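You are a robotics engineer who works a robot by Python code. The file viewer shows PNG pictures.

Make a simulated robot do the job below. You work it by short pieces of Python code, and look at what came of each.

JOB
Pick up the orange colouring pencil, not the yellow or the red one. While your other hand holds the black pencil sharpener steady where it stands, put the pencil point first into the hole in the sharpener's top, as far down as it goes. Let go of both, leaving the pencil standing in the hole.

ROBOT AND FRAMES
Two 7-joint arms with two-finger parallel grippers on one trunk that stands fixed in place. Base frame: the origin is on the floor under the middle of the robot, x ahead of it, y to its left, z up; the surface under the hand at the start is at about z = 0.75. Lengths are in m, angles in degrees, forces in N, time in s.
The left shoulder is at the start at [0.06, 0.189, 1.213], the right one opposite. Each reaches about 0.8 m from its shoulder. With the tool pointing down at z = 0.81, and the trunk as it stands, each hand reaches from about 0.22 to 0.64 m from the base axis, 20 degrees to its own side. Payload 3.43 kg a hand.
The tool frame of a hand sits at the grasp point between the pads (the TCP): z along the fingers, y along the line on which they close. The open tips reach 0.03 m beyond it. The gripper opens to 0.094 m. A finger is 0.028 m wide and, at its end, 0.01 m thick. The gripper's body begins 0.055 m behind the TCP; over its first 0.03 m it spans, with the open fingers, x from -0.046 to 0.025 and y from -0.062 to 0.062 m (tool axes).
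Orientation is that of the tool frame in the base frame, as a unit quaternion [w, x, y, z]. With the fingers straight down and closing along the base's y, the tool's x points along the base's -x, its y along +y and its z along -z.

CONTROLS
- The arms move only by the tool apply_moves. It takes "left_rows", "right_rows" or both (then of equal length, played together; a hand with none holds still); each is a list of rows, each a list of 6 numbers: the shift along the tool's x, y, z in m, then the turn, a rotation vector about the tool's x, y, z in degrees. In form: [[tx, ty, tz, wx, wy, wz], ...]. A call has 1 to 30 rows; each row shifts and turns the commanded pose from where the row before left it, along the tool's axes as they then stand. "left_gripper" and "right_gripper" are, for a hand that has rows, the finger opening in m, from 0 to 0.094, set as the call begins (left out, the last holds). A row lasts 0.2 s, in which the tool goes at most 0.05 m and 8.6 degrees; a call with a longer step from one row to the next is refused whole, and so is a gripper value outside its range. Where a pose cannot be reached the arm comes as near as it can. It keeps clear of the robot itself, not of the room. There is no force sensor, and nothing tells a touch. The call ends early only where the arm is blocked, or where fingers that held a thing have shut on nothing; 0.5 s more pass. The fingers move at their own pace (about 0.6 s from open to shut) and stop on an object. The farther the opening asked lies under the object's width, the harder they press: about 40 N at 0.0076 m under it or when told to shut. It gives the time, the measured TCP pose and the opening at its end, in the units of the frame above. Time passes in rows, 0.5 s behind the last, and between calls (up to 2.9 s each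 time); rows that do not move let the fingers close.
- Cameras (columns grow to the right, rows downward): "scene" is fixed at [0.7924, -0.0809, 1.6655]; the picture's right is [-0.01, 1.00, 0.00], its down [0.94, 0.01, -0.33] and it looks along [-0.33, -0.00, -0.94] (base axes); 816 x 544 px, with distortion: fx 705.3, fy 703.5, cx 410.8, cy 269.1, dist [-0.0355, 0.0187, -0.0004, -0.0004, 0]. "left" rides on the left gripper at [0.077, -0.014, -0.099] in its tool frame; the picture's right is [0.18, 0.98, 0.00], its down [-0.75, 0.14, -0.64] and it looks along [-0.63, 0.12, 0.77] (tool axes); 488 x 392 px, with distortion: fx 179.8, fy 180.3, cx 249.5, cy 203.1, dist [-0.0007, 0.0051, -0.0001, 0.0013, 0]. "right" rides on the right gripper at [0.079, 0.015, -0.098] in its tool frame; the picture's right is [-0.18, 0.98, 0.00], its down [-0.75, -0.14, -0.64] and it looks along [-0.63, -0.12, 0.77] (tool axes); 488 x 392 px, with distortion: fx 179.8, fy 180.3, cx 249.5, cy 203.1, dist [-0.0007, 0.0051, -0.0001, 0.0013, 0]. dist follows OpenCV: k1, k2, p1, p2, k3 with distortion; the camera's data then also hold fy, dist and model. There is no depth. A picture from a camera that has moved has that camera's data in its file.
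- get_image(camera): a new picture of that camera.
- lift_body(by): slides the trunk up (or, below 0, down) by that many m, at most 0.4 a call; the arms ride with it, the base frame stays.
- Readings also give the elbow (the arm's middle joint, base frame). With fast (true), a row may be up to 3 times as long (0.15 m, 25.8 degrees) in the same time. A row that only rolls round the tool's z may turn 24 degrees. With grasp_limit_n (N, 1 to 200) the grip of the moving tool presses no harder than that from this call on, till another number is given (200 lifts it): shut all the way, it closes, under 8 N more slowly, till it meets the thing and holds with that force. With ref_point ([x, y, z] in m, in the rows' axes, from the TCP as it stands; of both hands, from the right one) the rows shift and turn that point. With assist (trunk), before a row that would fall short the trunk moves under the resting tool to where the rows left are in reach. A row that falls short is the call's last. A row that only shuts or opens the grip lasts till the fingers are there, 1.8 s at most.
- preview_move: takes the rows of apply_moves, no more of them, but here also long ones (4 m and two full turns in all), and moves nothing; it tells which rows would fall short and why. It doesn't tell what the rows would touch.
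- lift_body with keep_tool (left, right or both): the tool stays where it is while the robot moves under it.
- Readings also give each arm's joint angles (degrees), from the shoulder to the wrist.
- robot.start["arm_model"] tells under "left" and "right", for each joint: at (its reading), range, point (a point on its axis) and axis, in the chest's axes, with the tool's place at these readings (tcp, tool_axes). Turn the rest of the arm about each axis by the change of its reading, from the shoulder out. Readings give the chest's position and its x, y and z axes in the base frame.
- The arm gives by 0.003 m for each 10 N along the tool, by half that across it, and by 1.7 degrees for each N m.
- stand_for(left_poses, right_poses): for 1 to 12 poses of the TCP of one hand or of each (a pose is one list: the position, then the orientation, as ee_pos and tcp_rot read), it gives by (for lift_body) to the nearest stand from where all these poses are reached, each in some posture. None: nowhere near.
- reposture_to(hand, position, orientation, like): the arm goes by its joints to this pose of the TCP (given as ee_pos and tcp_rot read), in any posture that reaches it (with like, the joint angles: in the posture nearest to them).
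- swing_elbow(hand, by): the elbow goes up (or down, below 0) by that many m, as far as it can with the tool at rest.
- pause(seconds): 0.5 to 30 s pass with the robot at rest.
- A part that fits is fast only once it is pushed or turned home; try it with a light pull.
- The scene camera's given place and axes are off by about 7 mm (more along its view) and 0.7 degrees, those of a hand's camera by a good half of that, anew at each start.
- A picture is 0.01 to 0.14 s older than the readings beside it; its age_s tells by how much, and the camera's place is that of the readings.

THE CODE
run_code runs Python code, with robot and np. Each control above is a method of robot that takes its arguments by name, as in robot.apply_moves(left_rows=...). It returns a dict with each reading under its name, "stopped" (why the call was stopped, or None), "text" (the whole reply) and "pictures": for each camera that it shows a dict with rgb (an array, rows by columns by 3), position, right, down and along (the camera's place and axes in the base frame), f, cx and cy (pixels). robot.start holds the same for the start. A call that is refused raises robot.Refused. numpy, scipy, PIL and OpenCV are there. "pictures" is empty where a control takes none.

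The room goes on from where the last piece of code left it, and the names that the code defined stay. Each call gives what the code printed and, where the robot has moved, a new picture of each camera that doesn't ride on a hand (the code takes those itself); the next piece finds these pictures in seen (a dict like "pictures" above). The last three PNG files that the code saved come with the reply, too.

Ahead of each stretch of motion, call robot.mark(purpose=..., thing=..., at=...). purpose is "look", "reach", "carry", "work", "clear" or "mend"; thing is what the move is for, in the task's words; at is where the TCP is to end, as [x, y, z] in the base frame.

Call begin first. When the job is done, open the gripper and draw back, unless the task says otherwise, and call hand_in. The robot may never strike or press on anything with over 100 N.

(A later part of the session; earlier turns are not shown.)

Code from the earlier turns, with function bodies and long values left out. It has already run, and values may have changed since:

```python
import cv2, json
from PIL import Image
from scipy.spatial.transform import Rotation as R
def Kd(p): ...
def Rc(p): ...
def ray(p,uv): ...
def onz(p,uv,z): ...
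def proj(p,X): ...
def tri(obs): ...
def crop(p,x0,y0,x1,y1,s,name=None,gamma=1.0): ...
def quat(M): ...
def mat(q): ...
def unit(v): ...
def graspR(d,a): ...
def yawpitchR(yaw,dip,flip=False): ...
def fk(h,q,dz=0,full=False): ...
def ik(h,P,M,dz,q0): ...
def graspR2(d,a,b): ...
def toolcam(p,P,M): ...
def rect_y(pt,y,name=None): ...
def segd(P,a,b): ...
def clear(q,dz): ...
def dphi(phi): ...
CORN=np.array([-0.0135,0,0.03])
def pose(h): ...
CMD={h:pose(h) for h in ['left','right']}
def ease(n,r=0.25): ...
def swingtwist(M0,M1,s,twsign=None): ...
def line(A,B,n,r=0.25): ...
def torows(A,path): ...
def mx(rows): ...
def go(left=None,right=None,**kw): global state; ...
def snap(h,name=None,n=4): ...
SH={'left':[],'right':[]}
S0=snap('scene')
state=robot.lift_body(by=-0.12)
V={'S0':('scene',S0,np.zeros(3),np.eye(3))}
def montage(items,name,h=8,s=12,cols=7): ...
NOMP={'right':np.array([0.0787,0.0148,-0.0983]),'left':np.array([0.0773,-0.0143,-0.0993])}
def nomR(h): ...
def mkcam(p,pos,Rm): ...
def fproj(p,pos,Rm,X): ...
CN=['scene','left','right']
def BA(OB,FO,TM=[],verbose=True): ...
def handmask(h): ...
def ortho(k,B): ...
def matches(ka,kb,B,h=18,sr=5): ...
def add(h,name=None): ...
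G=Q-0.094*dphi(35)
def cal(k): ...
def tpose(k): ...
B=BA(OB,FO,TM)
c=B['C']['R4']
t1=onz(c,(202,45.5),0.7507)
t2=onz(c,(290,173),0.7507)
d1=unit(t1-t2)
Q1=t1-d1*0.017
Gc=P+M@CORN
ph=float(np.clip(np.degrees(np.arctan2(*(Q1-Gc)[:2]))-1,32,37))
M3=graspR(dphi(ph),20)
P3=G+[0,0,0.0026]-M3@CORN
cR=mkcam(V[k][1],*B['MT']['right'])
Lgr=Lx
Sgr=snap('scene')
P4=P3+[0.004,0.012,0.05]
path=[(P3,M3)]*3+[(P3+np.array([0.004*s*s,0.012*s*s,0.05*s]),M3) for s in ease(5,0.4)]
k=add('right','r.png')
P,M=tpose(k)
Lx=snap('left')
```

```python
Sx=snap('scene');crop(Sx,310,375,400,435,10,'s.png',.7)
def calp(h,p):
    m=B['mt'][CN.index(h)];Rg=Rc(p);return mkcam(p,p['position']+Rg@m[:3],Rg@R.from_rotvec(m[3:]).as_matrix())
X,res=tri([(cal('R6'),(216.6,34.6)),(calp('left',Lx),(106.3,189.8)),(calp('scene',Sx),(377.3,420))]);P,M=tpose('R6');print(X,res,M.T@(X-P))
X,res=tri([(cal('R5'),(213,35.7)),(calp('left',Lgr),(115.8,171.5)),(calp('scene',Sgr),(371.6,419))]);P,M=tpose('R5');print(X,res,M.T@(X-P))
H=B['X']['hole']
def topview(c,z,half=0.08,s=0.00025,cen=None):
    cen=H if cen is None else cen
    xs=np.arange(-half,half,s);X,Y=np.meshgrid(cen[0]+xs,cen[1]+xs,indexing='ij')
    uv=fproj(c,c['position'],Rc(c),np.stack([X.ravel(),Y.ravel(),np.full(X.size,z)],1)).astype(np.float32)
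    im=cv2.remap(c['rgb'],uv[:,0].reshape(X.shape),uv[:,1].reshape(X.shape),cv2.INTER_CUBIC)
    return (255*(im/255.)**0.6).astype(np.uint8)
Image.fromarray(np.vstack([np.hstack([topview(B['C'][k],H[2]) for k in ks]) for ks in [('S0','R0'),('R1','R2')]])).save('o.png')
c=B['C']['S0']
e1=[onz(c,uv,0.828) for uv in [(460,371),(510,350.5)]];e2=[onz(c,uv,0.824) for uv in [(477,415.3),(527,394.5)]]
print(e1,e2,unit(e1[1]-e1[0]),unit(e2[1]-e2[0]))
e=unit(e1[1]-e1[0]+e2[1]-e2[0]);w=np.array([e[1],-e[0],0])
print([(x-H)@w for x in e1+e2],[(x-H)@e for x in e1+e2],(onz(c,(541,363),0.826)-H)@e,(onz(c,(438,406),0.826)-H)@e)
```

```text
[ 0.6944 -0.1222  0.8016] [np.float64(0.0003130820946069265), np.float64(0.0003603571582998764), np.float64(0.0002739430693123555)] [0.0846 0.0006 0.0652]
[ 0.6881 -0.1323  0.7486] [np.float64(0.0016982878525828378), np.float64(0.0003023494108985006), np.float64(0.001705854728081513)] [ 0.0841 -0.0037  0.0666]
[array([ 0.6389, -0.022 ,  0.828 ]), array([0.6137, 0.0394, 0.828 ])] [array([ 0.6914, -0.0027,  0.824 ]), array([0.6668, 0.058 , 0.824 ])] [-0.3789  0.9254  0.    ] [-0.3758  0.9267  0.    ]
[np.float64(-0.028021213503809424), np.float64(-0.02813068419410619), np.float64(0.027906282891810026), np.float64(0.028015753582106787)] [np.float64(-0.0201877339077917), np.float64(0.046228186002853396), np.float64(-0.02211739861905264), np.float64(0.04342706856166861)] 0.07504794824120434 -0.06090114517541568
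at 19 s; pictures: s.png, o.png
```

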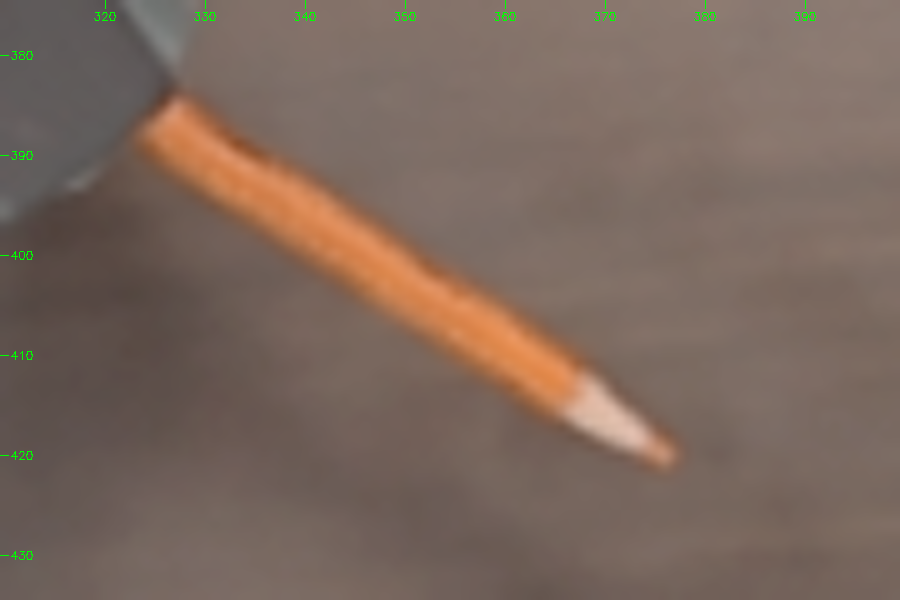

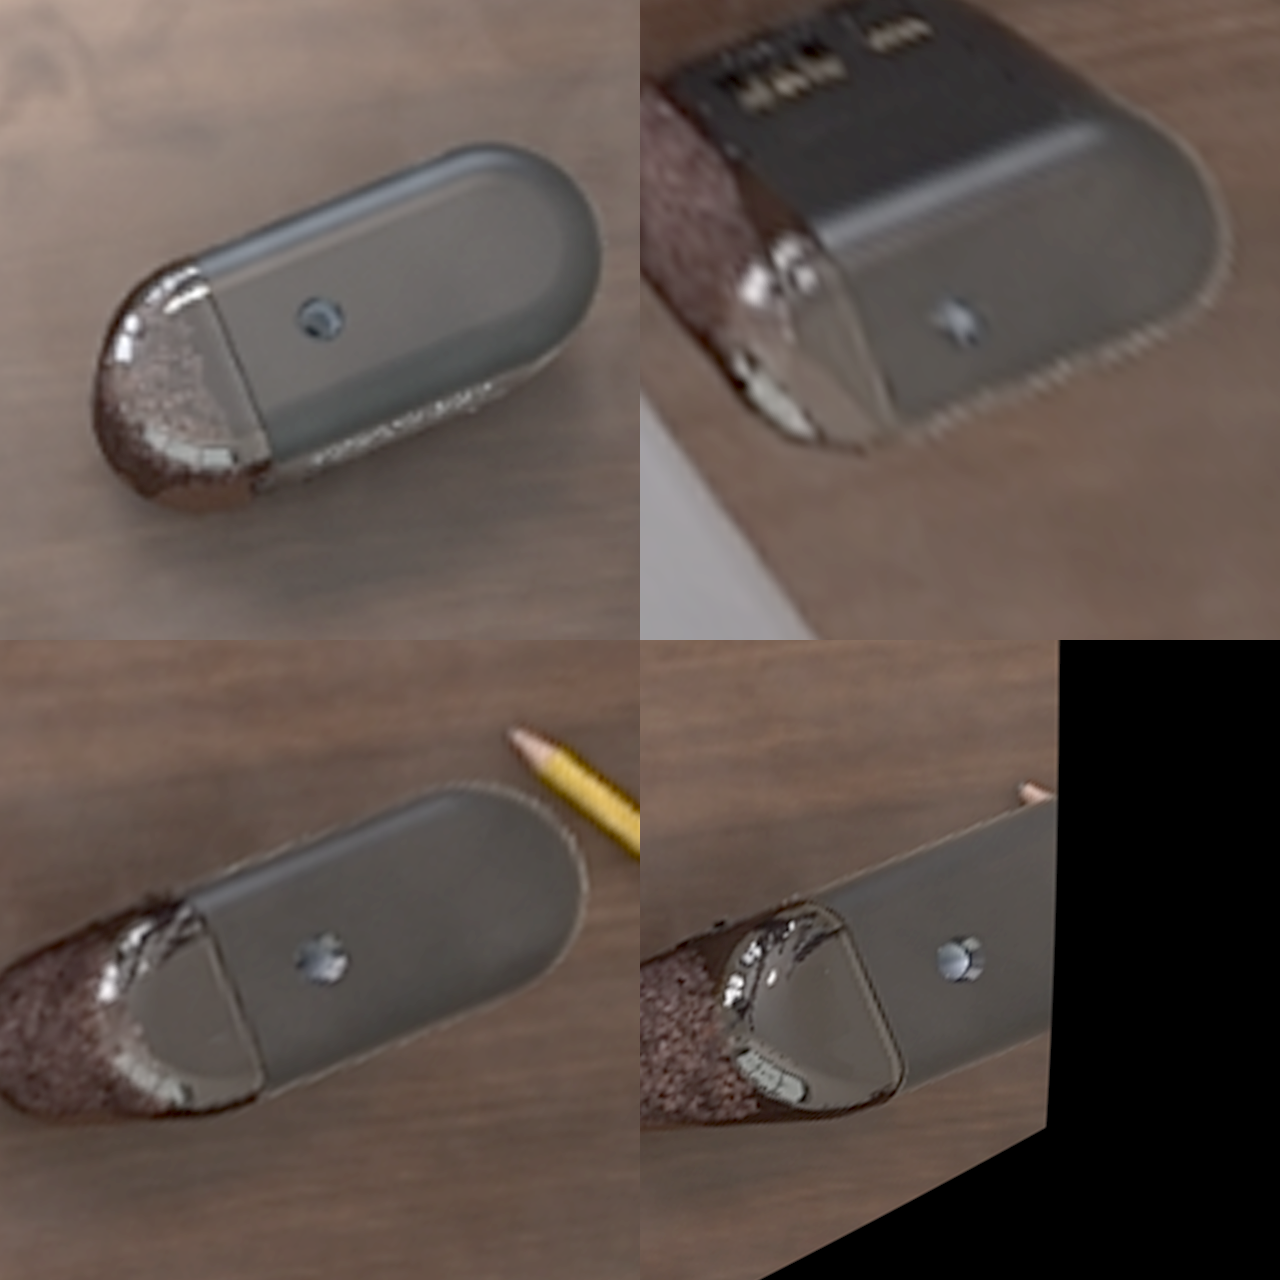

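```python
def sideview(c,off):
    es=np.arange(-0.08,0.09,0.00025);zs=np.arange(0.85,0.735,-0.00025);E,Z=np.meshgrid(es,zs)
    X=np.outer(E.ravel(),e)+w*off+[H[0],H[1],0];X[:,2]=Z.ravel()
    uv=fproj(c,c['position'],Rc(c),X).astype(np.float32)
    im=cv2.remap(c['rgb'],uv[:,0].reshape(E.shape),uv[:,1].reshape(E.shape),cv2.INTER_CUBIC)
    im=(255*(im/255.)**0.5).astype(np.uint8)
    cv2.line(im,(320,0),(320,40),(0,255,0),1);cv2.line(im,(0,412),(40,412),(0,255,0),1);return im
Image.fromarray(np.vstack([np.hstack([sideview(B['C']['R0'],-.028),sideview(B['C']['L0'],-.028)]),np.hstack([sideview(B['C']['S0'],.028),sideview(B['C']['L1'],-.028)])])).save('o.png')
print(tri([(B['C']['R0'],(381.5,144)),(B['C']['R2'],(95,119))]))
Image.fromarray(np.hstack([crop(V['R2'][1],50,95,120,130,10,None,.5),crop(V['R1'][1],115,100,185,135,10,None,.5)])).save('r.png')
```

```text
(array([0.6243, 0.0113, 0.764 ]), [np.float64(0.005093322001790578), np.float64(0.005093322001790596)])
at 19 s; pictures: o.png, r.png
```

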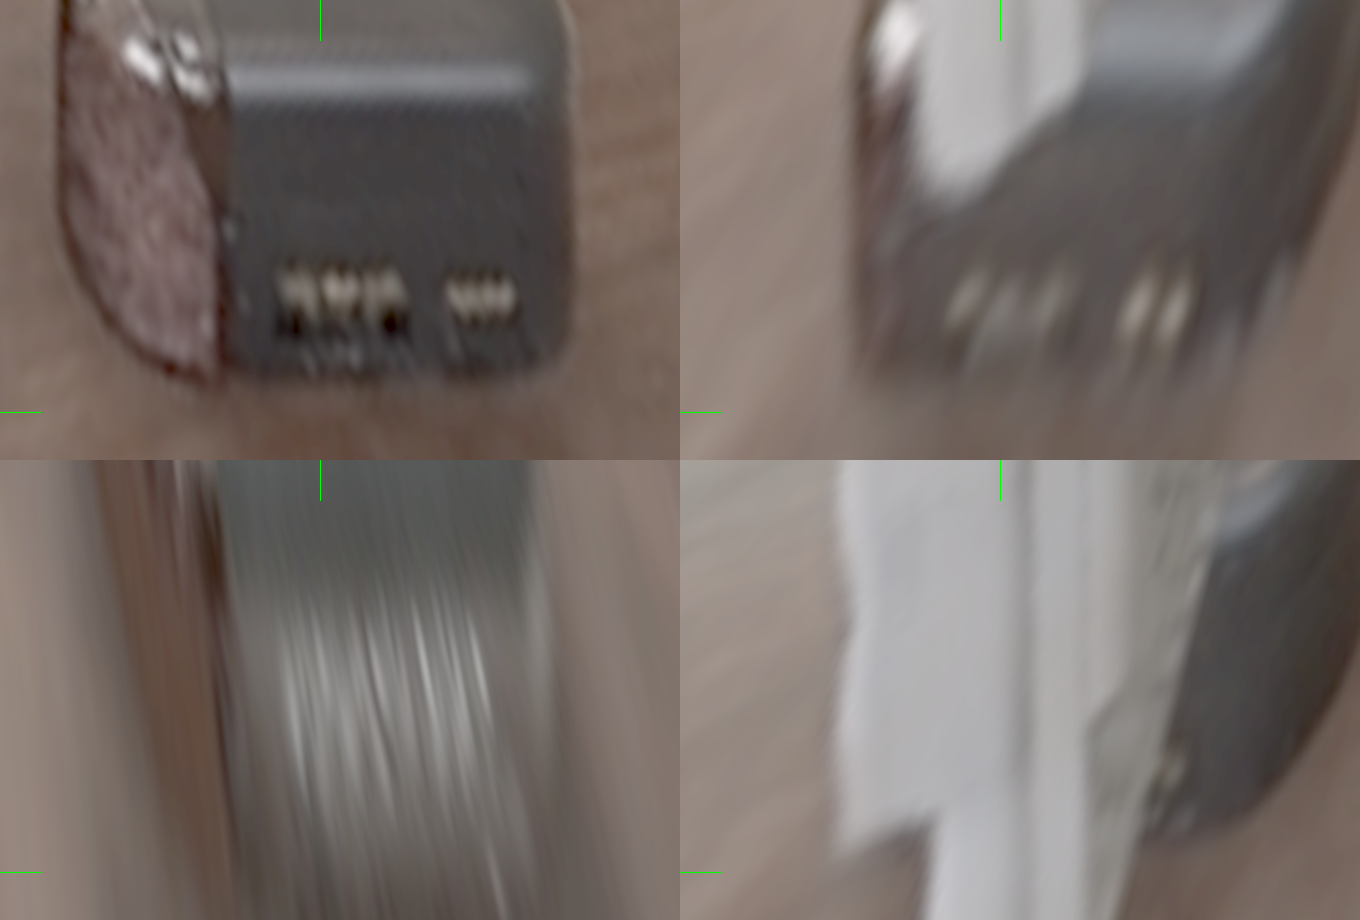

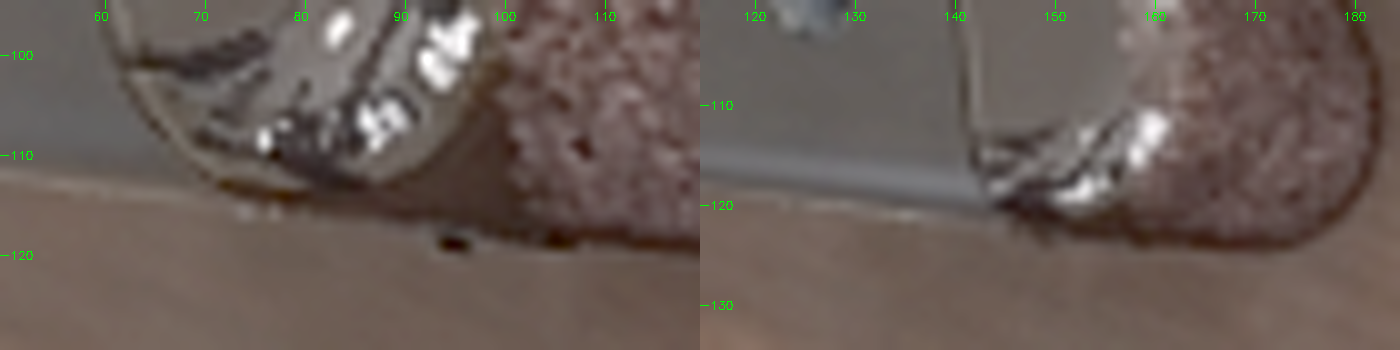

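```python
yawL=np.degrees(np.arctan2(-e[1],-e[0]));ql=np.array(state['left_joint angles'])
for dip in [30,35,40]:
    ML=yawpitchR(yawL,dip,True);PL=H+e*0.042;PL[2]=0.814
    print(dip,ik('left',PL,ML,-0.12,ql))
ML=yawpitchR(yawL,35,True)
def bez(Ps,s):
    Ps=[np.array(p) for p in Ps]
    while len(Ps)>1: Ps=[a+(b-a)*s for a,b in zip(Ps[:-1],Ps[1:])]
    return Ps[0]
def sharp_d(X):
    X=np.atleast_2d(X);a=(X-H)@e;b=(X-H)@w;r=np.hypot(a-np.clip(a,-.033,.047),b)-.028;z=X[:,2]-.838
    return (np.hypot(np.maximum(r,0),np.maximum(z,0))+np.minimum(np.maximum(r,z),0)).min()
A=CMD['left'];n=22;sr=np.r_[ease(18,0.18),np.ones(4)]
pL=[(bez([A[0],A[0]+[0.05,0.025,-0.04],PL-ML[:,2]*0.11,PL],s),swingtwist(A[1],ML,t)) for s,t in zip(ease(n,0.3),sr)]
FP=np.array([[x,y,z] for x in(-.014,.014) for y in(-.062,-.047,.047,.062) for z in np.linspace(-.055,.03,8)]+[[x,y,-.055] for x in np.linspace(-.046,.025,8) for y in np.linspace(-.06,.06,9)])
print([round(sharp_d(p+FP@m.T),3) for p,m in pL]);rows=torows(A,pL);print(mx(rows))
print(robot.preview_move(left_rows=rows)['text'])
TIP=np.array([0.0846,0.0006,0.0652])
MI=yawpitchR(20,19.6);PI=H+[0,0,0.022]-MI@TIP
qs=np.array(state['right_joint angles']);qe,er,_=ik('right',PI,MI,-0.12,np.array([-18,50,15,90,0,-45,0.]));print(PI,qe,er)
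qs,_,_=ik('right',*CMD['right'],-0.12,qs)
pR=[fk('right',qs+(qe-qs)*s,-0.12) for s in ease(26,0.22)]
pR=[(p,R.from_matrix(m).as_matrix()) for p,m in pR];pR[-1]=(PI,MI)
for (p,m),s in list(zip(pR,ease(26,.22)))[::2]: print(p,p+m@TIP,round(sharp_d(p+m@TIP),3),clear(qs+(qe-qs)*s,-.12))
rows=torows(CMD['right'],pR);print(mx(rows));print(robot.preview_move(right_rows=rows)['text'])
```

```text
30 (array([  2.0849,  86.9449, -12.3078,  67.8677,  85.2411,  54.    ,
        44.4416]), np.float64(1.1619351422256563), np.float64(0.7007279164610847))
35 (array([ 1.3671, 77.0591,  5.7863, 56.8062, 78.9544, 51.2723, 50.8733]), np.float64(0.0001907037809875949), np.float64(2.38614655386012e-05))
40 (array([ 0.2488, 75.7161,  5.158 , 57.3722, 73.1997, 47.9247, 56.3272]), np.float64(0.00019649320244763548), np.float64(2.1845634077029985e-05))
[np.float64(0.128), np.float64(0.125), np.float64(0.121), np.float64(0.116), np.float64(0.111), np.float64(0.105), np.float64(0.097), np.float64(0.089), np.float64(0.08), np.float64(0.071), np.float64(0.061), np.float64(0.051), np.float64(0.041), np.float64(0.032), np.float64(0.023), np.float64(0.016), np.float64(0.018), np.float64(0.019), np.float64(0.019), np.float64(0.019), np.float64(0.016), np.float64(0.015)]
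(np.float64(0.0172), np.float64(8.45))
every row is in reach
[ 0.6264 -0.0046  0.9578] [-16.9863  43.1823  16.2653  97.0916  -3.8945 -46.9803   1.6498] 2.930490666118798e-05
[ 0.6412 -0.2083  0.8327] [ 0.6957 -0.1224  0.8003] 0.074 [0.1306 0.1232 0.0582]
[ 0.6443 -0.2055  0.8317] [ 0.6949 -0.1178  0.7978] 0.07 [0.1323 0.1253 0.0596]
[ 0.6502 -0.1995  0.8311] [ 0.6927 -0.1091  0.7933] 0.061 [0.1364 0.1301 0.0622]
[ 0.6577 -0.1893  0.8333] [ 0.6883 -0.0976  0.788 ] 0.049 [0.1437 0.1381 0.0675]
[ 0.6643 -0.1765  0.8391] [ 0.6832 -0.0869  0.7842] 0.037 [0.1528 0.148  0.0753]
[ 0.6692 -0.1607  0.8483] [ 0.6782 -0.077   0.7826] 0.026 [0.1638 0.1596 0.0865]
[ 0.6719 -0.1417  0.8607] [ 0.6739 -0.0674  0.7839] 0.016 [0.1765 0.1727 0.1006]
[ 0.6717 -0.1194  0.8758] [ 0.6706 -0.0572  0.7889] 0.006 [0.1905 0.1872 0.1191]
[ 0.6678 -0.094   0.8932] [ 0.6681 -0.0455  0.798 ] -0.006 [0.2055 0.2027 0.1411]
[ 0.6596 -0.0662  0.9126] [ 0.6659 -0.0315  0.8118] -0.019 [0.2211 0.2192 0.1608]
[ 0.6468 -0.0374  0.9333] [ 0.6629 -0.0149  0.8301] -0.008 [0.2369 0.2358 0.1756]
[ 0.6345 -0.0164  0.9488] [ 0.6597 -0.0012  0.8462] 0.008 [0.2483 0.2478 0.1868]
[ 0.6273 -0.0059  0.9568] [0.6575 0.0063 0.8551] 0.017 [0.2541 0.2538 0.1932]
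(np.float64(0.0189), np.float64(7.8))
every row is in reach
at 19 s; pictures: scene
```

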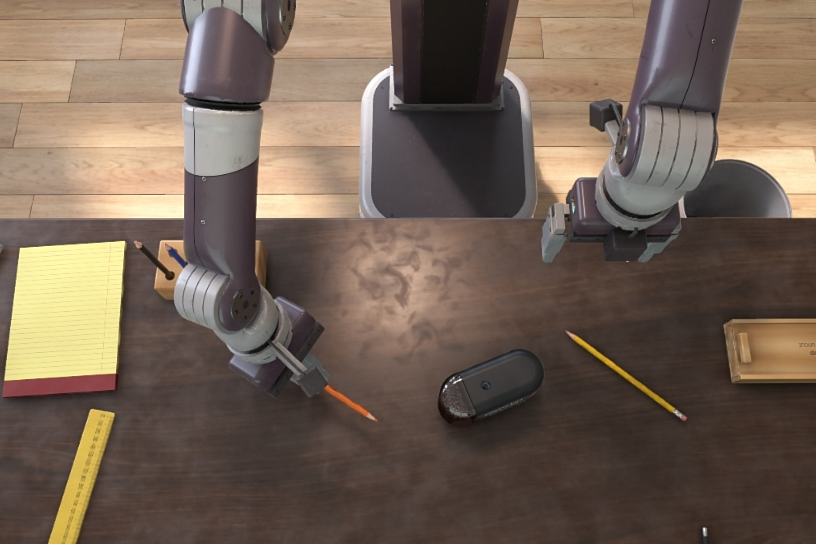

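```python
ML=yawpitchR(yawL,37,True)
pL=[(bez([A[0],A[0]+[0.05,0.025,-0.04],PL-ML[:,2]*0.115,PL],s),swingtwist(A[1],ML,t)) for s,t in zip(ease(n,0.3),sr)]
assert min(sharp_d(p+FP@m.T) for p,m in pL)>0.012
robot.mark(purpose='reach',thing='black pencil sharpener',at=[float(x) for x in PL])
go(left=pL)
k=add('left','l.png');P,M=tpose(k);print(P-PL,(P-H)@w,M[:,1]@e)
c=cal(k);print(proj(c,H))
im=topview(c,H[2],s=0.0002);cv2.drawMarker(im,(400,400),(0,255,0),0,8);Image.fromarray(im).save('o.png')
```

```text
time_s: 24.8
left_ee_pos: [0.6375, 0.0455, 0.8145]
left_tcp_rot: [0.249, 0.743, -0.499, 0.37]
left_gripper_width: 0.0941
left_joint angles: [0.9, 73.6, 8.7, 57.7, 77.4, 49.7, 51.8]
left_elbow: [0.3745, 0.1947, 1.1227]
right_ee_pos: [0.6396, -0.2069, 0.8342]
right_tcp_rot: [-0.083, 0.863, 0.475, 0.152]
right_gripper_width: 0.0061
right_joint angles: [8.1, 67.4, 6.2, 53.7, 25.2, 46.8, 97.8]
right_elbow: [0.3653, -0.2326, 1.1667]
left joints allow a turn about the tool's z of: [240.0, -120.0]
trunk travel left (down, up): [-0.665, 0.325]
chest position: [0.0035, 0.0001, 1.0928]
chest axes: [[1.0, 0.0, -0.003], [0.0, 1.0, 0.0003], [0.003, -0.0003, 1.0]]
left err mm [-3.9 -0.6  0.5] deg [0.01 0.05 0.04]
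view L2
[-0.0025 -0.0019  0.001 ] -0.0030300837803831806 0.003701310486124894
[[258.0515 125.8512]]
at 25 s; pictures: scene, l.png, o.png
```

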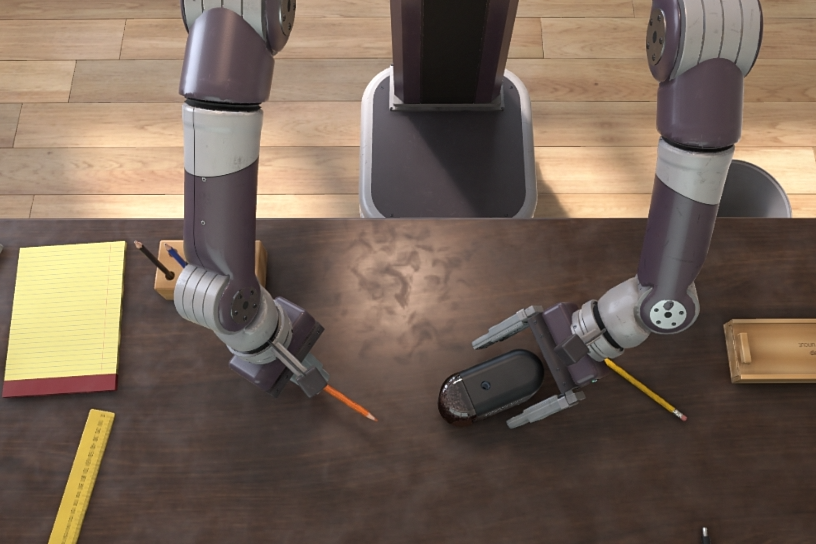

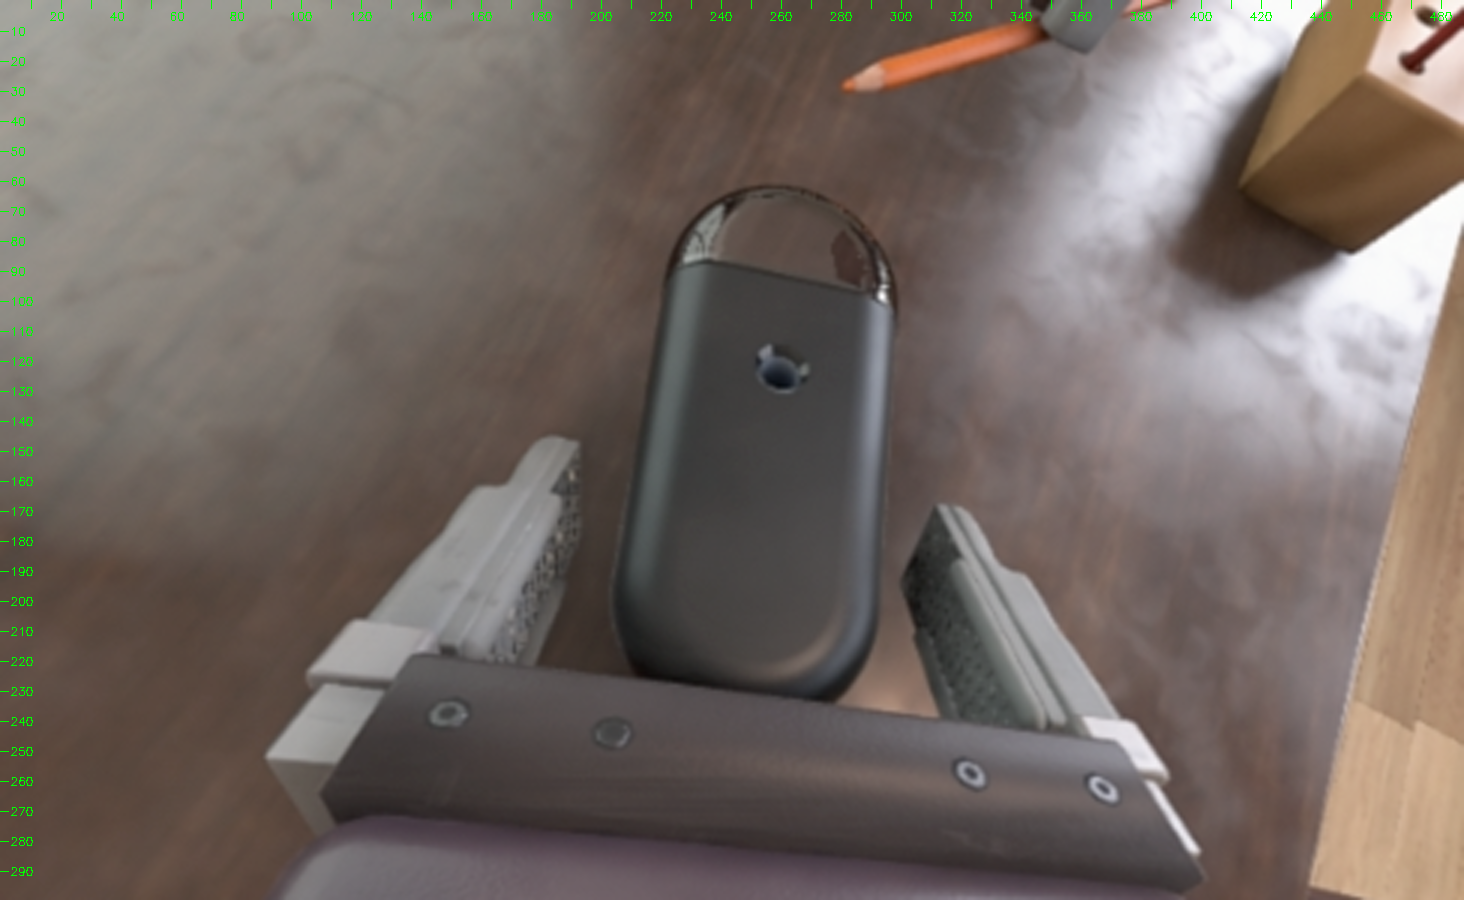

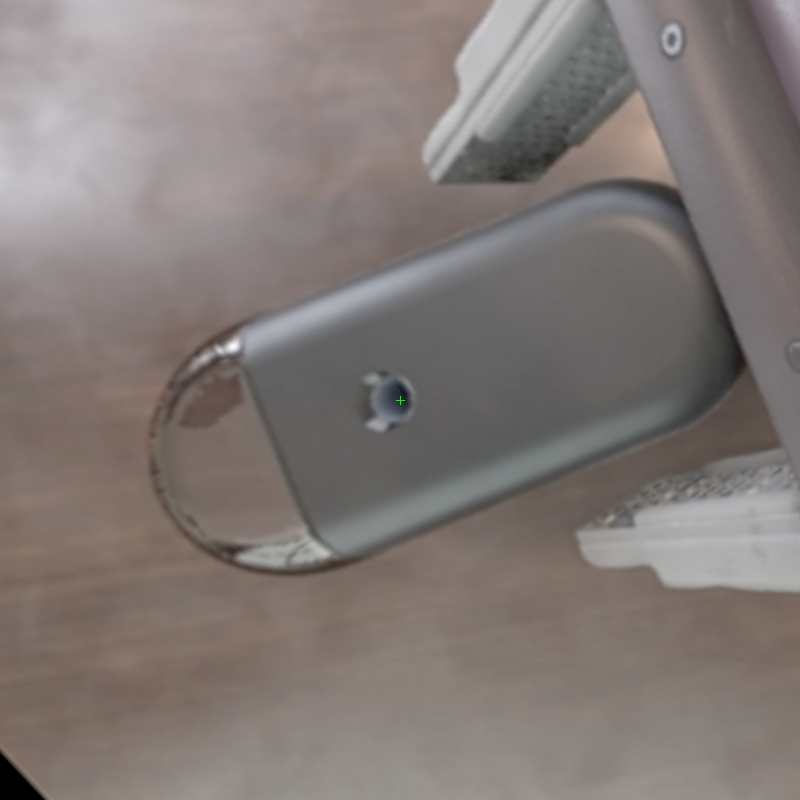

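```python
Hl=onz(c,(260.3,122.4),H[2]);off=(Hl-P)@w;print(off)
PL2=PL+w*off
robot.mark(purpose='reach',thing='black pencil sharpener',at=[float(x) for x in PL])
go(left=[(PL2,ML)]*6,left_gripper=0.0,grasp_limit_n=20)
k=add('left','l.png');P,M=tpose(k);print(P-PL2,(P-H)@w)
Sx=snap('scene');Image.fromarray(np.hstack([crop(S0,425,335,555,435,6,None,.6),crop(Sx,425,335,555,435,6,None,.6)])).save('s.png')
```

```text
0.0018142204153689312
time_s: 26.4
left_ee_pos: [0.6396, 0.0469, 0.8162]
left_tcp_rot: [0.249, 0.744, -0.499, 0.369]
left_gripper_width: 0.0624
left_joint angles: [1.1, 73.8, 8.5, 57.3, 76.9, 49.8, 52.2]
left_elbow: [0.3741, 0.1957, 1.1246]
right_ee_pos: [0.6396, -0.2066, 0.8343]
right_tcp_rot: [-0.083, 0.863, 0.475, 0.152]
right_gripper_width: 0.0061
right_joint angles: [8.1, 67.4, 6.2, 53.7, 25.2, 46.8, 97.8]
right_elbow: [0.3653, -0.2326, 1.1667]
left joints allow a turn about the tool's z of: [240.0, -120.0]
trunk travel left (down, up): [-0.665, 0.325]
chest position: [0.0035, 0.0004, 1.0928]
chest axes: [[1.0, 0.0001, -0.003], [-0.0001, 1.0, 0.0], [0.003, 0.0, 1.0]]
left err mm [-3.4  0.1  2.2] deg [0.09 0.18 0.07]
view L3
[-0.0034 -0.0004  0.0017] -0.0014726621238267297
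at 26 s; pictures: scene, l.png, s.png
```

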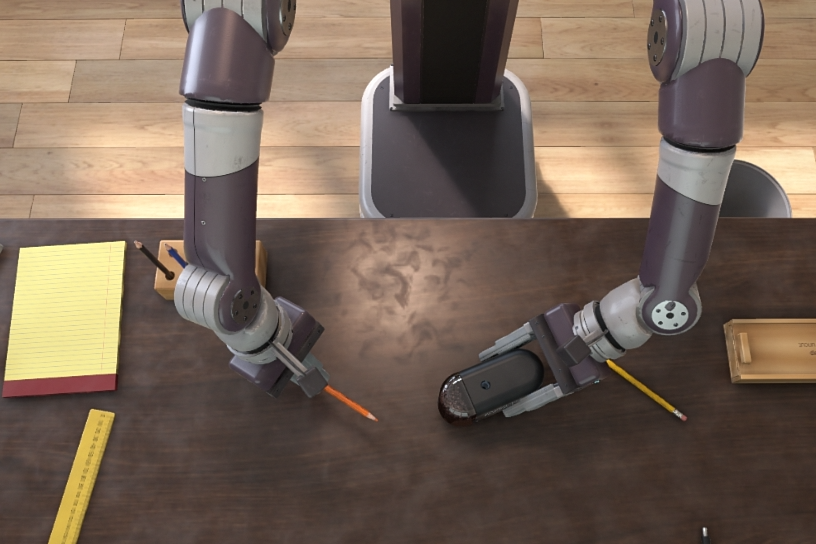

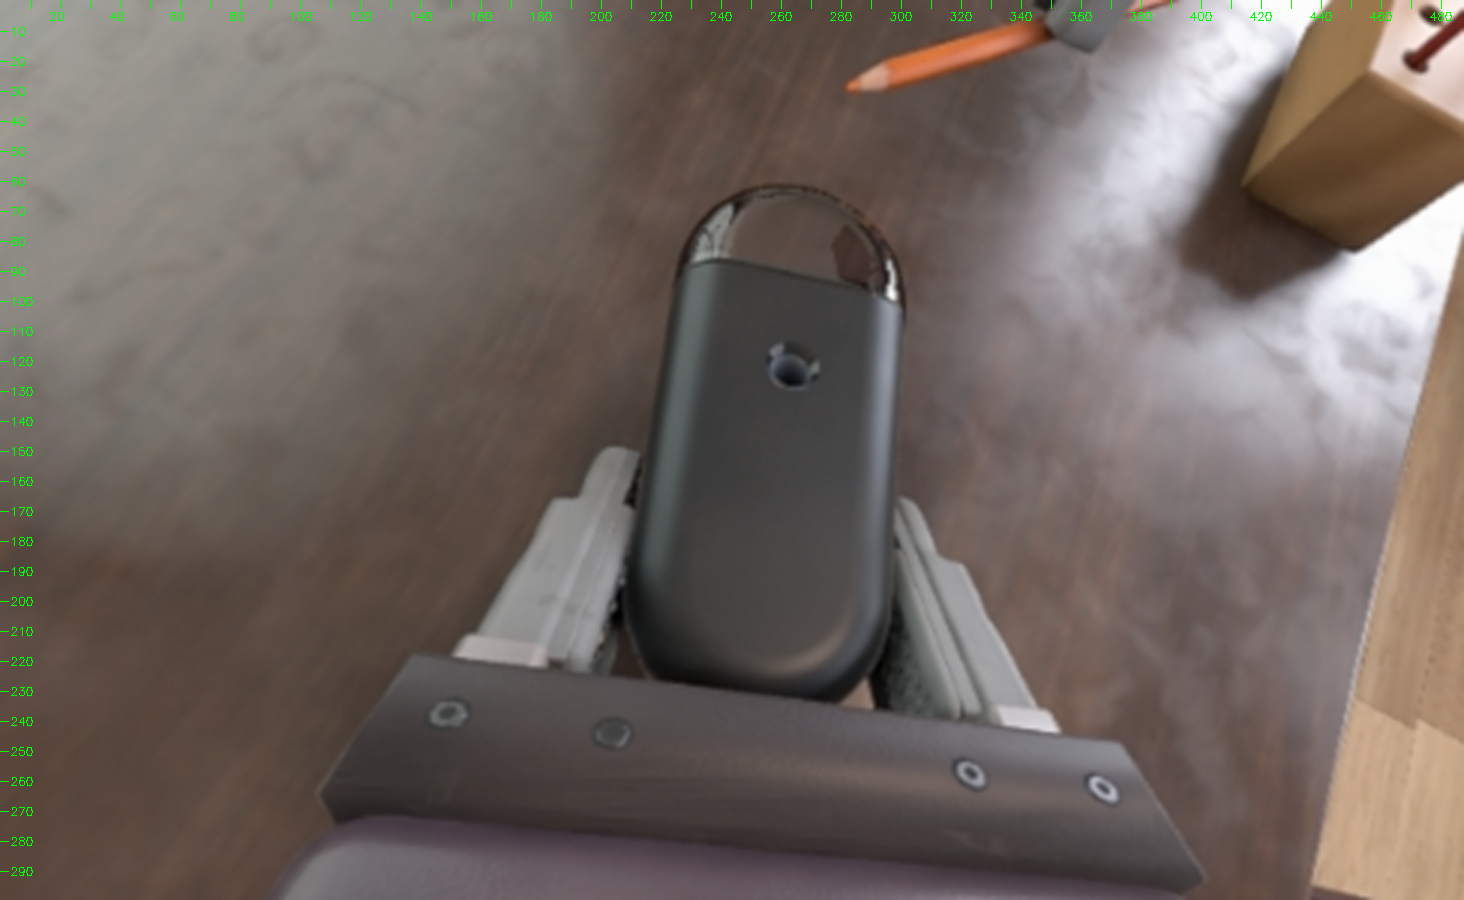

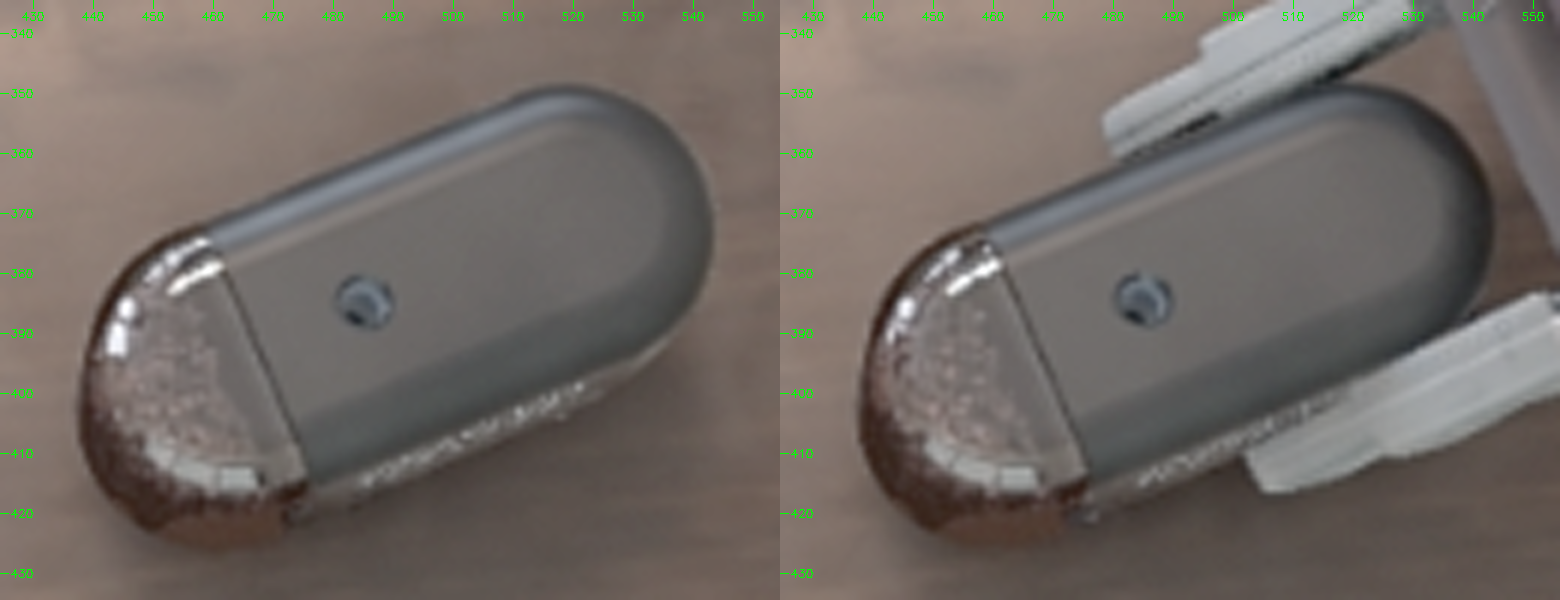

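```python
H2,res=tri([(cal('L3'),(263.8,121.5)),(calp('scene',Sx),(485.1,384.6))]);print(H2,res)
PI=H2+[0,0,0.018]-MI@TIP
qe,er,_=ik('right',PI,MI,-0.12,qe)
ss=ease(26,.22);camL=V['L3'][1]['position']
def qf(s):
    b=np.sin(np.pi*s);return qs+(qe-qs)*s+np.array([4*b*s,-9*b,0,0,0,0,0])
pR=[fk('right',qf(s),-0.12) for s in ss];pR=[(p,R.from_matrix(m).as_matrix()) for p,m in pR];pR[-1]=(PI,MI)
DT=np.array([np.cos(np.radians(19.6)),0,np.sin(np.radians(19.6))])
for (p,m) in pR[1::2]: print(p,p+m@TIP,round(sharp_d(p+m@TIP),3),round(sharp_d(p+m@NOMP['right']),3),round(segd(camL[None],p+m@TIP,p+m@(TIP-DT*.158)),3))
rows=torows(CMD['right'],pR);print(mx(rows));print(robot.preview_move(right_rows=rows+torows(pR[-1],[(PI-[0,0,0.075],MI)]))['text'])
```

```text
[0.6565 0.0066 0.8373] [np.float64(0.0005048637868505357), np.float64(0.0005048637868506201)]
[ 0.6445 -0.2076  0.8372] [ 0.6979 -0.1211  0.8046] 0.074 0.174 0.249
[ 0.6553 -0.2046  0.851 ] [ 0.7038 -0.1158  0.8168] 0.071 0.174 0.24
[ 0.6715 -0.1994  0.8757] [ 0.7116 -0.1084  0.8368] 0.067 0.177 0.226
[ 0.6862 -0.1923  0.9043] [ 0.7175 -0.1018  0.8571] 0.067 0.183 0.214
[ 0.6962 -0.1831  0.9303] [ 0.7202 -0.0964  0.8726] 0.07 0.185 0.205
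[ 0.7013 -0.1704  0.951 ] [ 0.7197 -0.091   0.882 ] 0.071 0.183 0.198
[ 0.7013 -0.153   0.965 ] [ 0.7163 -0.0839  0.885 ] 0.067 0.176 0.189
[ 0.696  -0.13    0.9717] [ 0.7099 -0.0733  0.8822] 0.057 0.165 0.178
[ 0.6849 -0.101   0.9719] [ 0.7    -0.058   0.8752] 0.041 0.154 0.164
[ 0.6674 -0.0665  0.9673] [ 0.6864 -0.0372  0.8664] 0.028 0.147 0.142
[ 0.6464 -0.0332  0.9614] [ 0.6711 -0.0144  0.8592] 0.021 0.145 0.109
[ 0.6312 -0.0123  0.958 ] [0.6604 0.0011 0.8561] 0.018 0.146 0.085
[ 0.6257 -0.0053  0.9569] [0.6565 0.0066 0.8553] 0.017 0.147 0.077
(np.float64(0.0213), np.float64(8.01))
every row is in reach
at 26 s; pictures: scene
```

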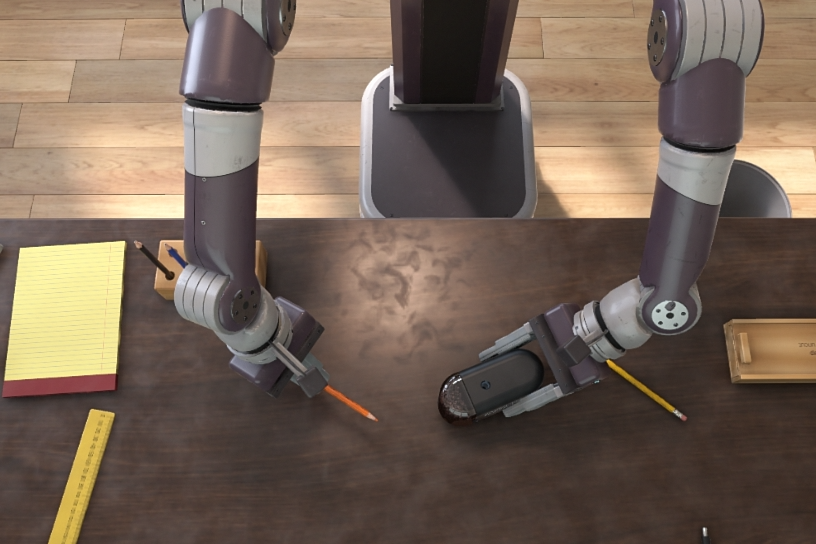

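```python
def qf(s):
    b=np.sin(np.pi*s);return qs+(qe-qs)*s+np.array([3*b*s,-(8+4*s)*b,0,0,0,0,0])
pR=[fk('right',qf(s),-0.12) for s in ss];pR=[(p,R.from_matrix(m).as_matrix()) for p,m in pR];pR[-1]=(PI,MI)
rows=torows(CMD['right'],pR);t=robot.preview_move(right_rows=rows)['text'];print(mx(rows),t);assert 'every row' in t
robot.mark(purpose='carry',thing='orange colouring pencil',at=[float(x) for x in PI])
go(right=pR)
kr=add('right','r.png');kl=add('left','l.png');P,M=tpose(kr);print(P-PI)
Sx=snap('scene');crop(Sx,440,310,560,410,9,'s.png',.7)
```

```text
(np.float64(0.0212), np.float64(8.08)) every row is in reach
time_s: 32.5
left_ee_pos: [0.6398, 0.047, 0.8162]
left_tcp_rot: [0.249, 0.745, -0.498, 0.368]
left_gripper_width: 0.0624
left_joint angles: [1.1, 74.1, 8.2, 57.1, 76.6, 49.9, 52.8]
left_elbow: [0.3745, 0.1988, 1.1247]
right_ee_pos: [0.6231, -0.0029, 0.9591]
right_tcp_rot: [0.569, -0.142, 0.804, 0.1]
right_gripper_width: 0.0061
right_joint angles: [-17.6, 35.4, 29.9, 89.2, -3.2, -45.2, 1.4]
right_elbow: [0.3006, -0.1142, 1.257]
right joints allow a turn about the tool's z of: [170.0, -170.0]
trunk travel left (down, up): [-0.665, 0.325]
chest position: [0.0032, 0.0008, 1.0935]
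chest axes: [[1.0, 0.0, -0.0026], [0.0, 1.0, -0.0002], [0.0026, 0.0002, 1.0]]
right err mm [-2.6  2.4  2.2] deg [ 0.01 -0.17  0.  ]
view R7
view L4
[-0.0018  0.0026  0.0011]
at 33 s; pictures: scene, r.png, l.png, s.png
```

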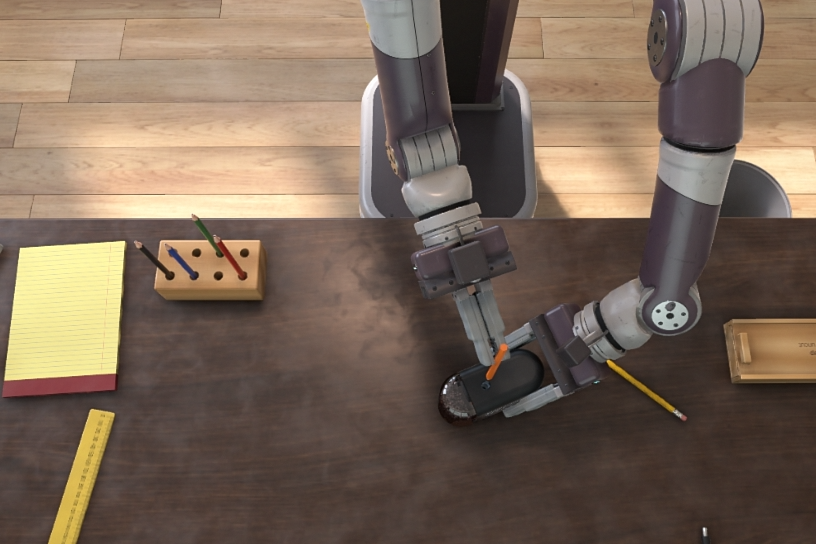

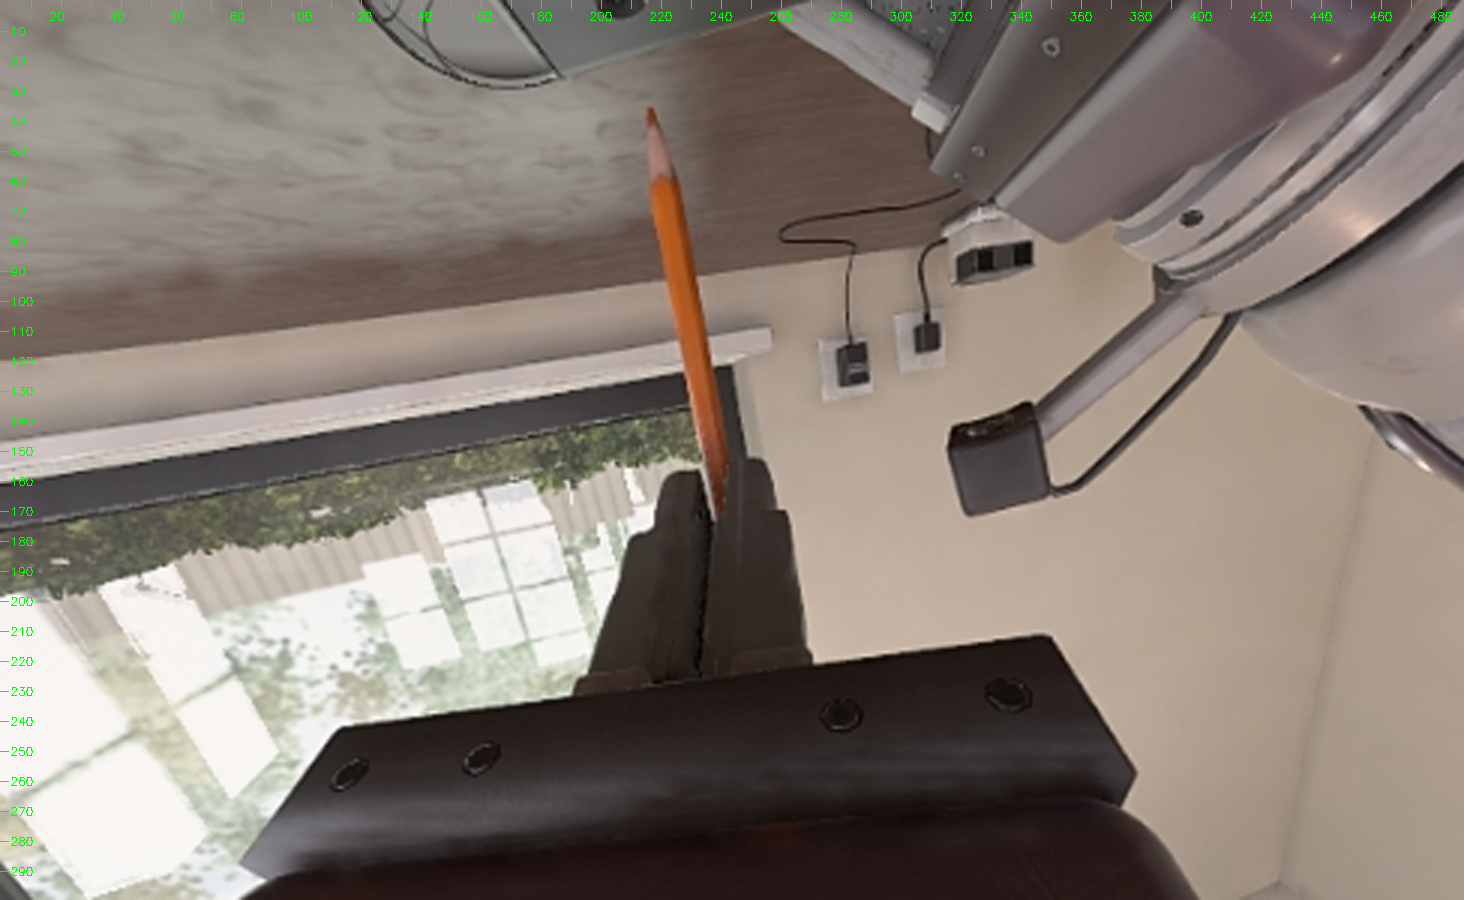

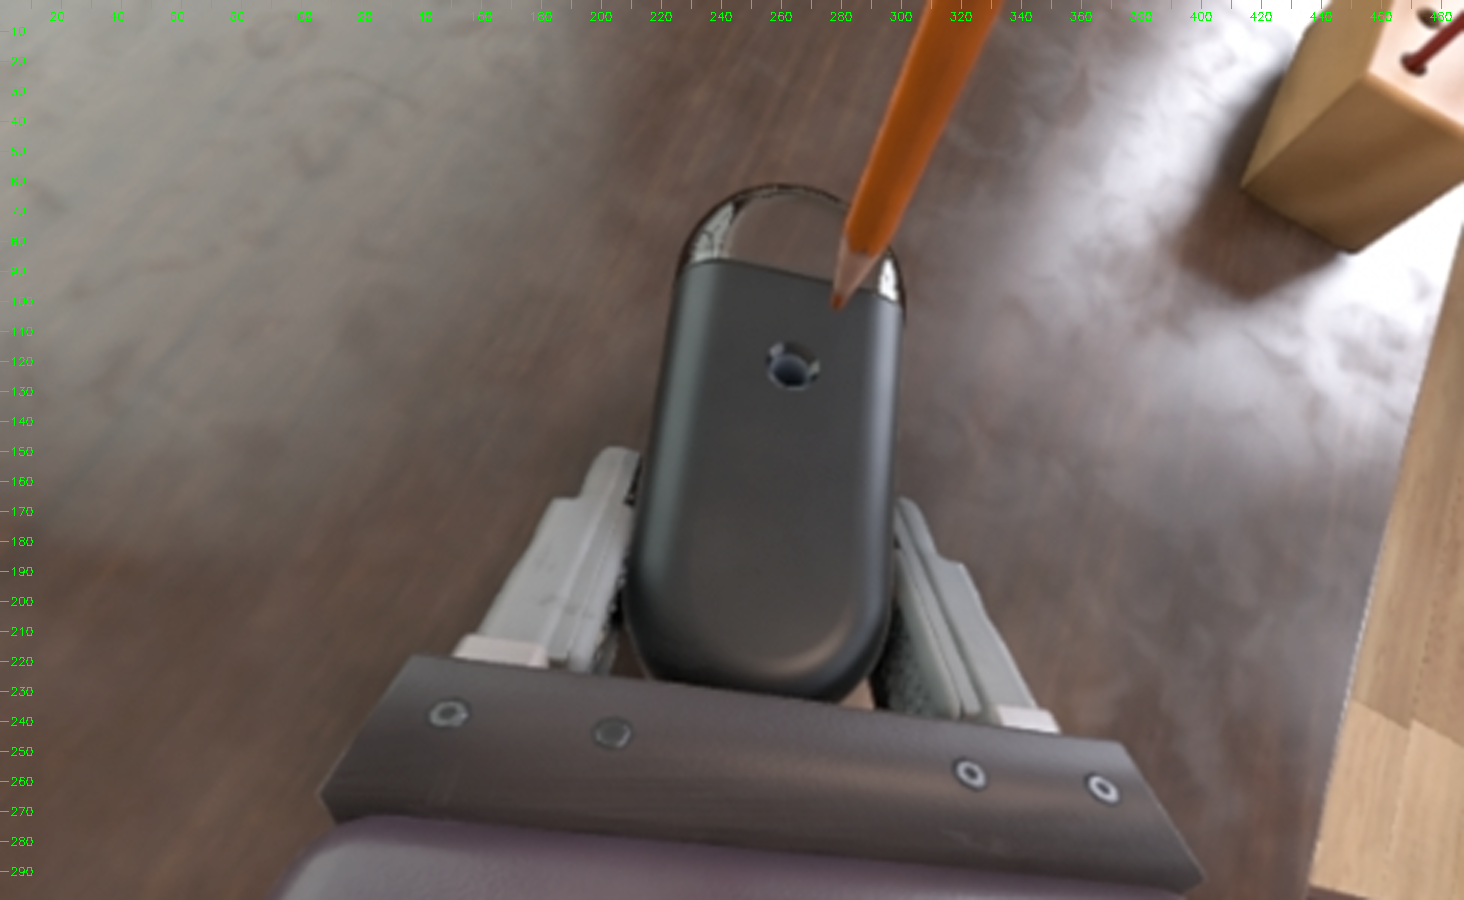

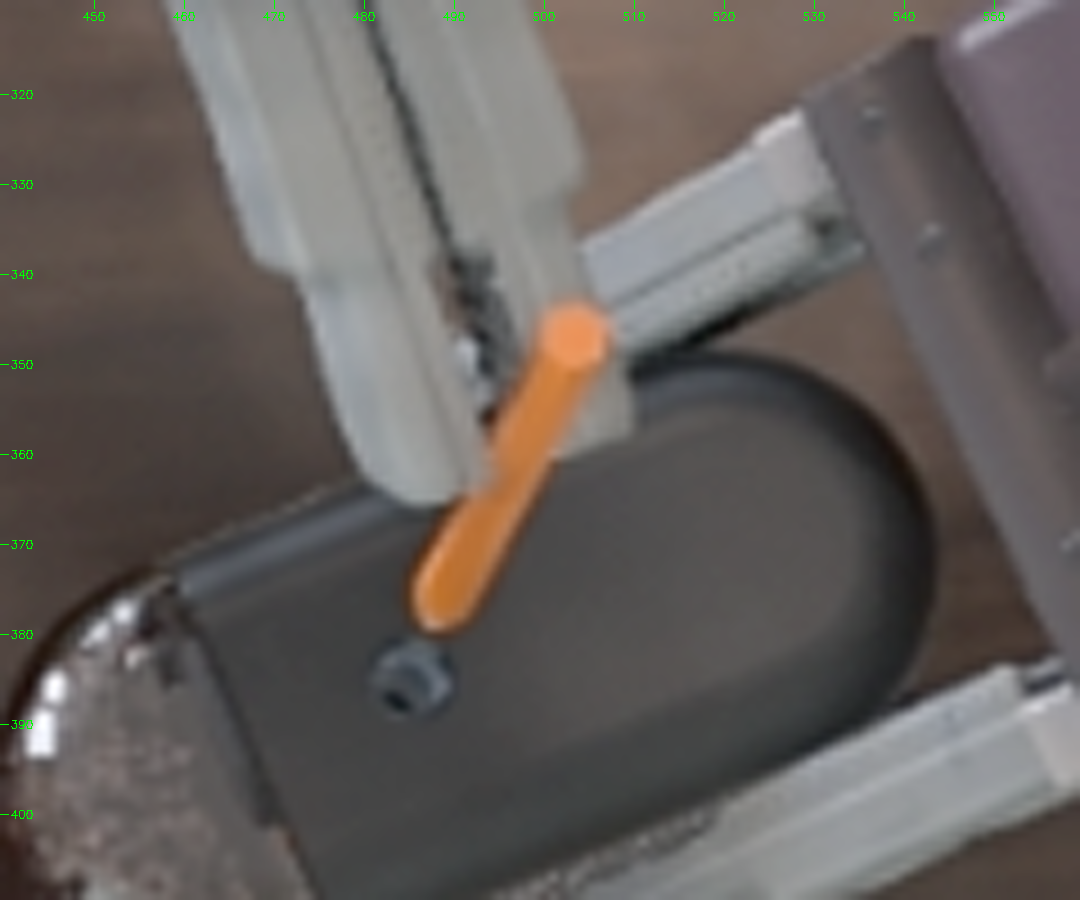

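```python
V['S7']=('scene',Sx,np.zeros(3),np.eye(3))
pts=[('hole',kl,263.8,121.5),('hole',kr,207.2,2.4),('hole','S7',485.2,384.8),('tip',kl,277.5,103),('tip',kr,216,35.3),('tail','S7',503.3,346.5),('cone','S7',488.4,376.5)]
montage(pts,'m.png',h=14,s=12,cols=4)
del V['S7']
cl,cr,cs=cal(kl),cal(kr),calp('scene',Sx)
Hh,r1=tri([(cl,pts[0][2:]),(cr,pts[1][2:])]);Tt,r2=tri([(cl,pts[3][2:]),(cr,pts[4][2:])]);print(Hh,r1,Tt,r2,Tt-Hh)
def axis_pts(c,y0,y1,x0,x1):
    im=c['rgb'].astype(float);o=(im[...,0]-im[...,2])/(im[...,0]+im[...,2]+10);out=[]
    for y in range(y0,y1):
        r=o[y,x0:x1];i=np.where(r>0.36)[0]
        if len(i)<4: continue
        a,b=i[0],i[-1]
        out.append((x0+a-(r[a]-.36)/(r[a]-r[a-1]),x0+b+(r[b]-.36)/(r[b]-r[b+1]),y))
    return np.array(out)
def axis_plane(c,*a):
    E=axis_pts(c,*a);ns=[]
    for j in(0,1):
        vs=np.array([ray(c,(x[j],x[2]))[1] for x in E]);n=np.linalg.svd(vs)[2][-1];ns.append(n*np.sign(n@c['right']))
    return unit(ns[0]+ns[1])
nl=axis_plane(cl,2,72,265,350);nr=axis_plane(cr,64,148,205,255)
ax=unit(np.cross(nl,nr));ax*=np.sign(ax[2]);print('axis up',ax,np.degrees(ax[:2]))
hs=onz(cs,(485.2,384.8),Hh[2]);a=onz(cs,(503.3,346.5),Tt[2]+.158);b=onz(cs,(488.4,376.5),Tt[2]+.014);print(a-hs,b-hs,unit(a-b))
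```

```text
[0.6564 0.008  0.839 ] [np.float64(0.0008239579466718513), np.float64(0.0008239579466718781)] [0.6525 0.0086 0.8576] [np.float64(0.0006522996333371229), np.float64(0.0006522996333370042)] [-0.0039  0.0007  0.0186]
axis up [-0.0164  0.0075  0.9998] [-0.9368  0.4276]
[-0.0062  0.      0.1766] [-0.0039  0.0006  0.0326] [-0.0156 -0.0039  0.9999]
at 33 s; pictures: m.png
```

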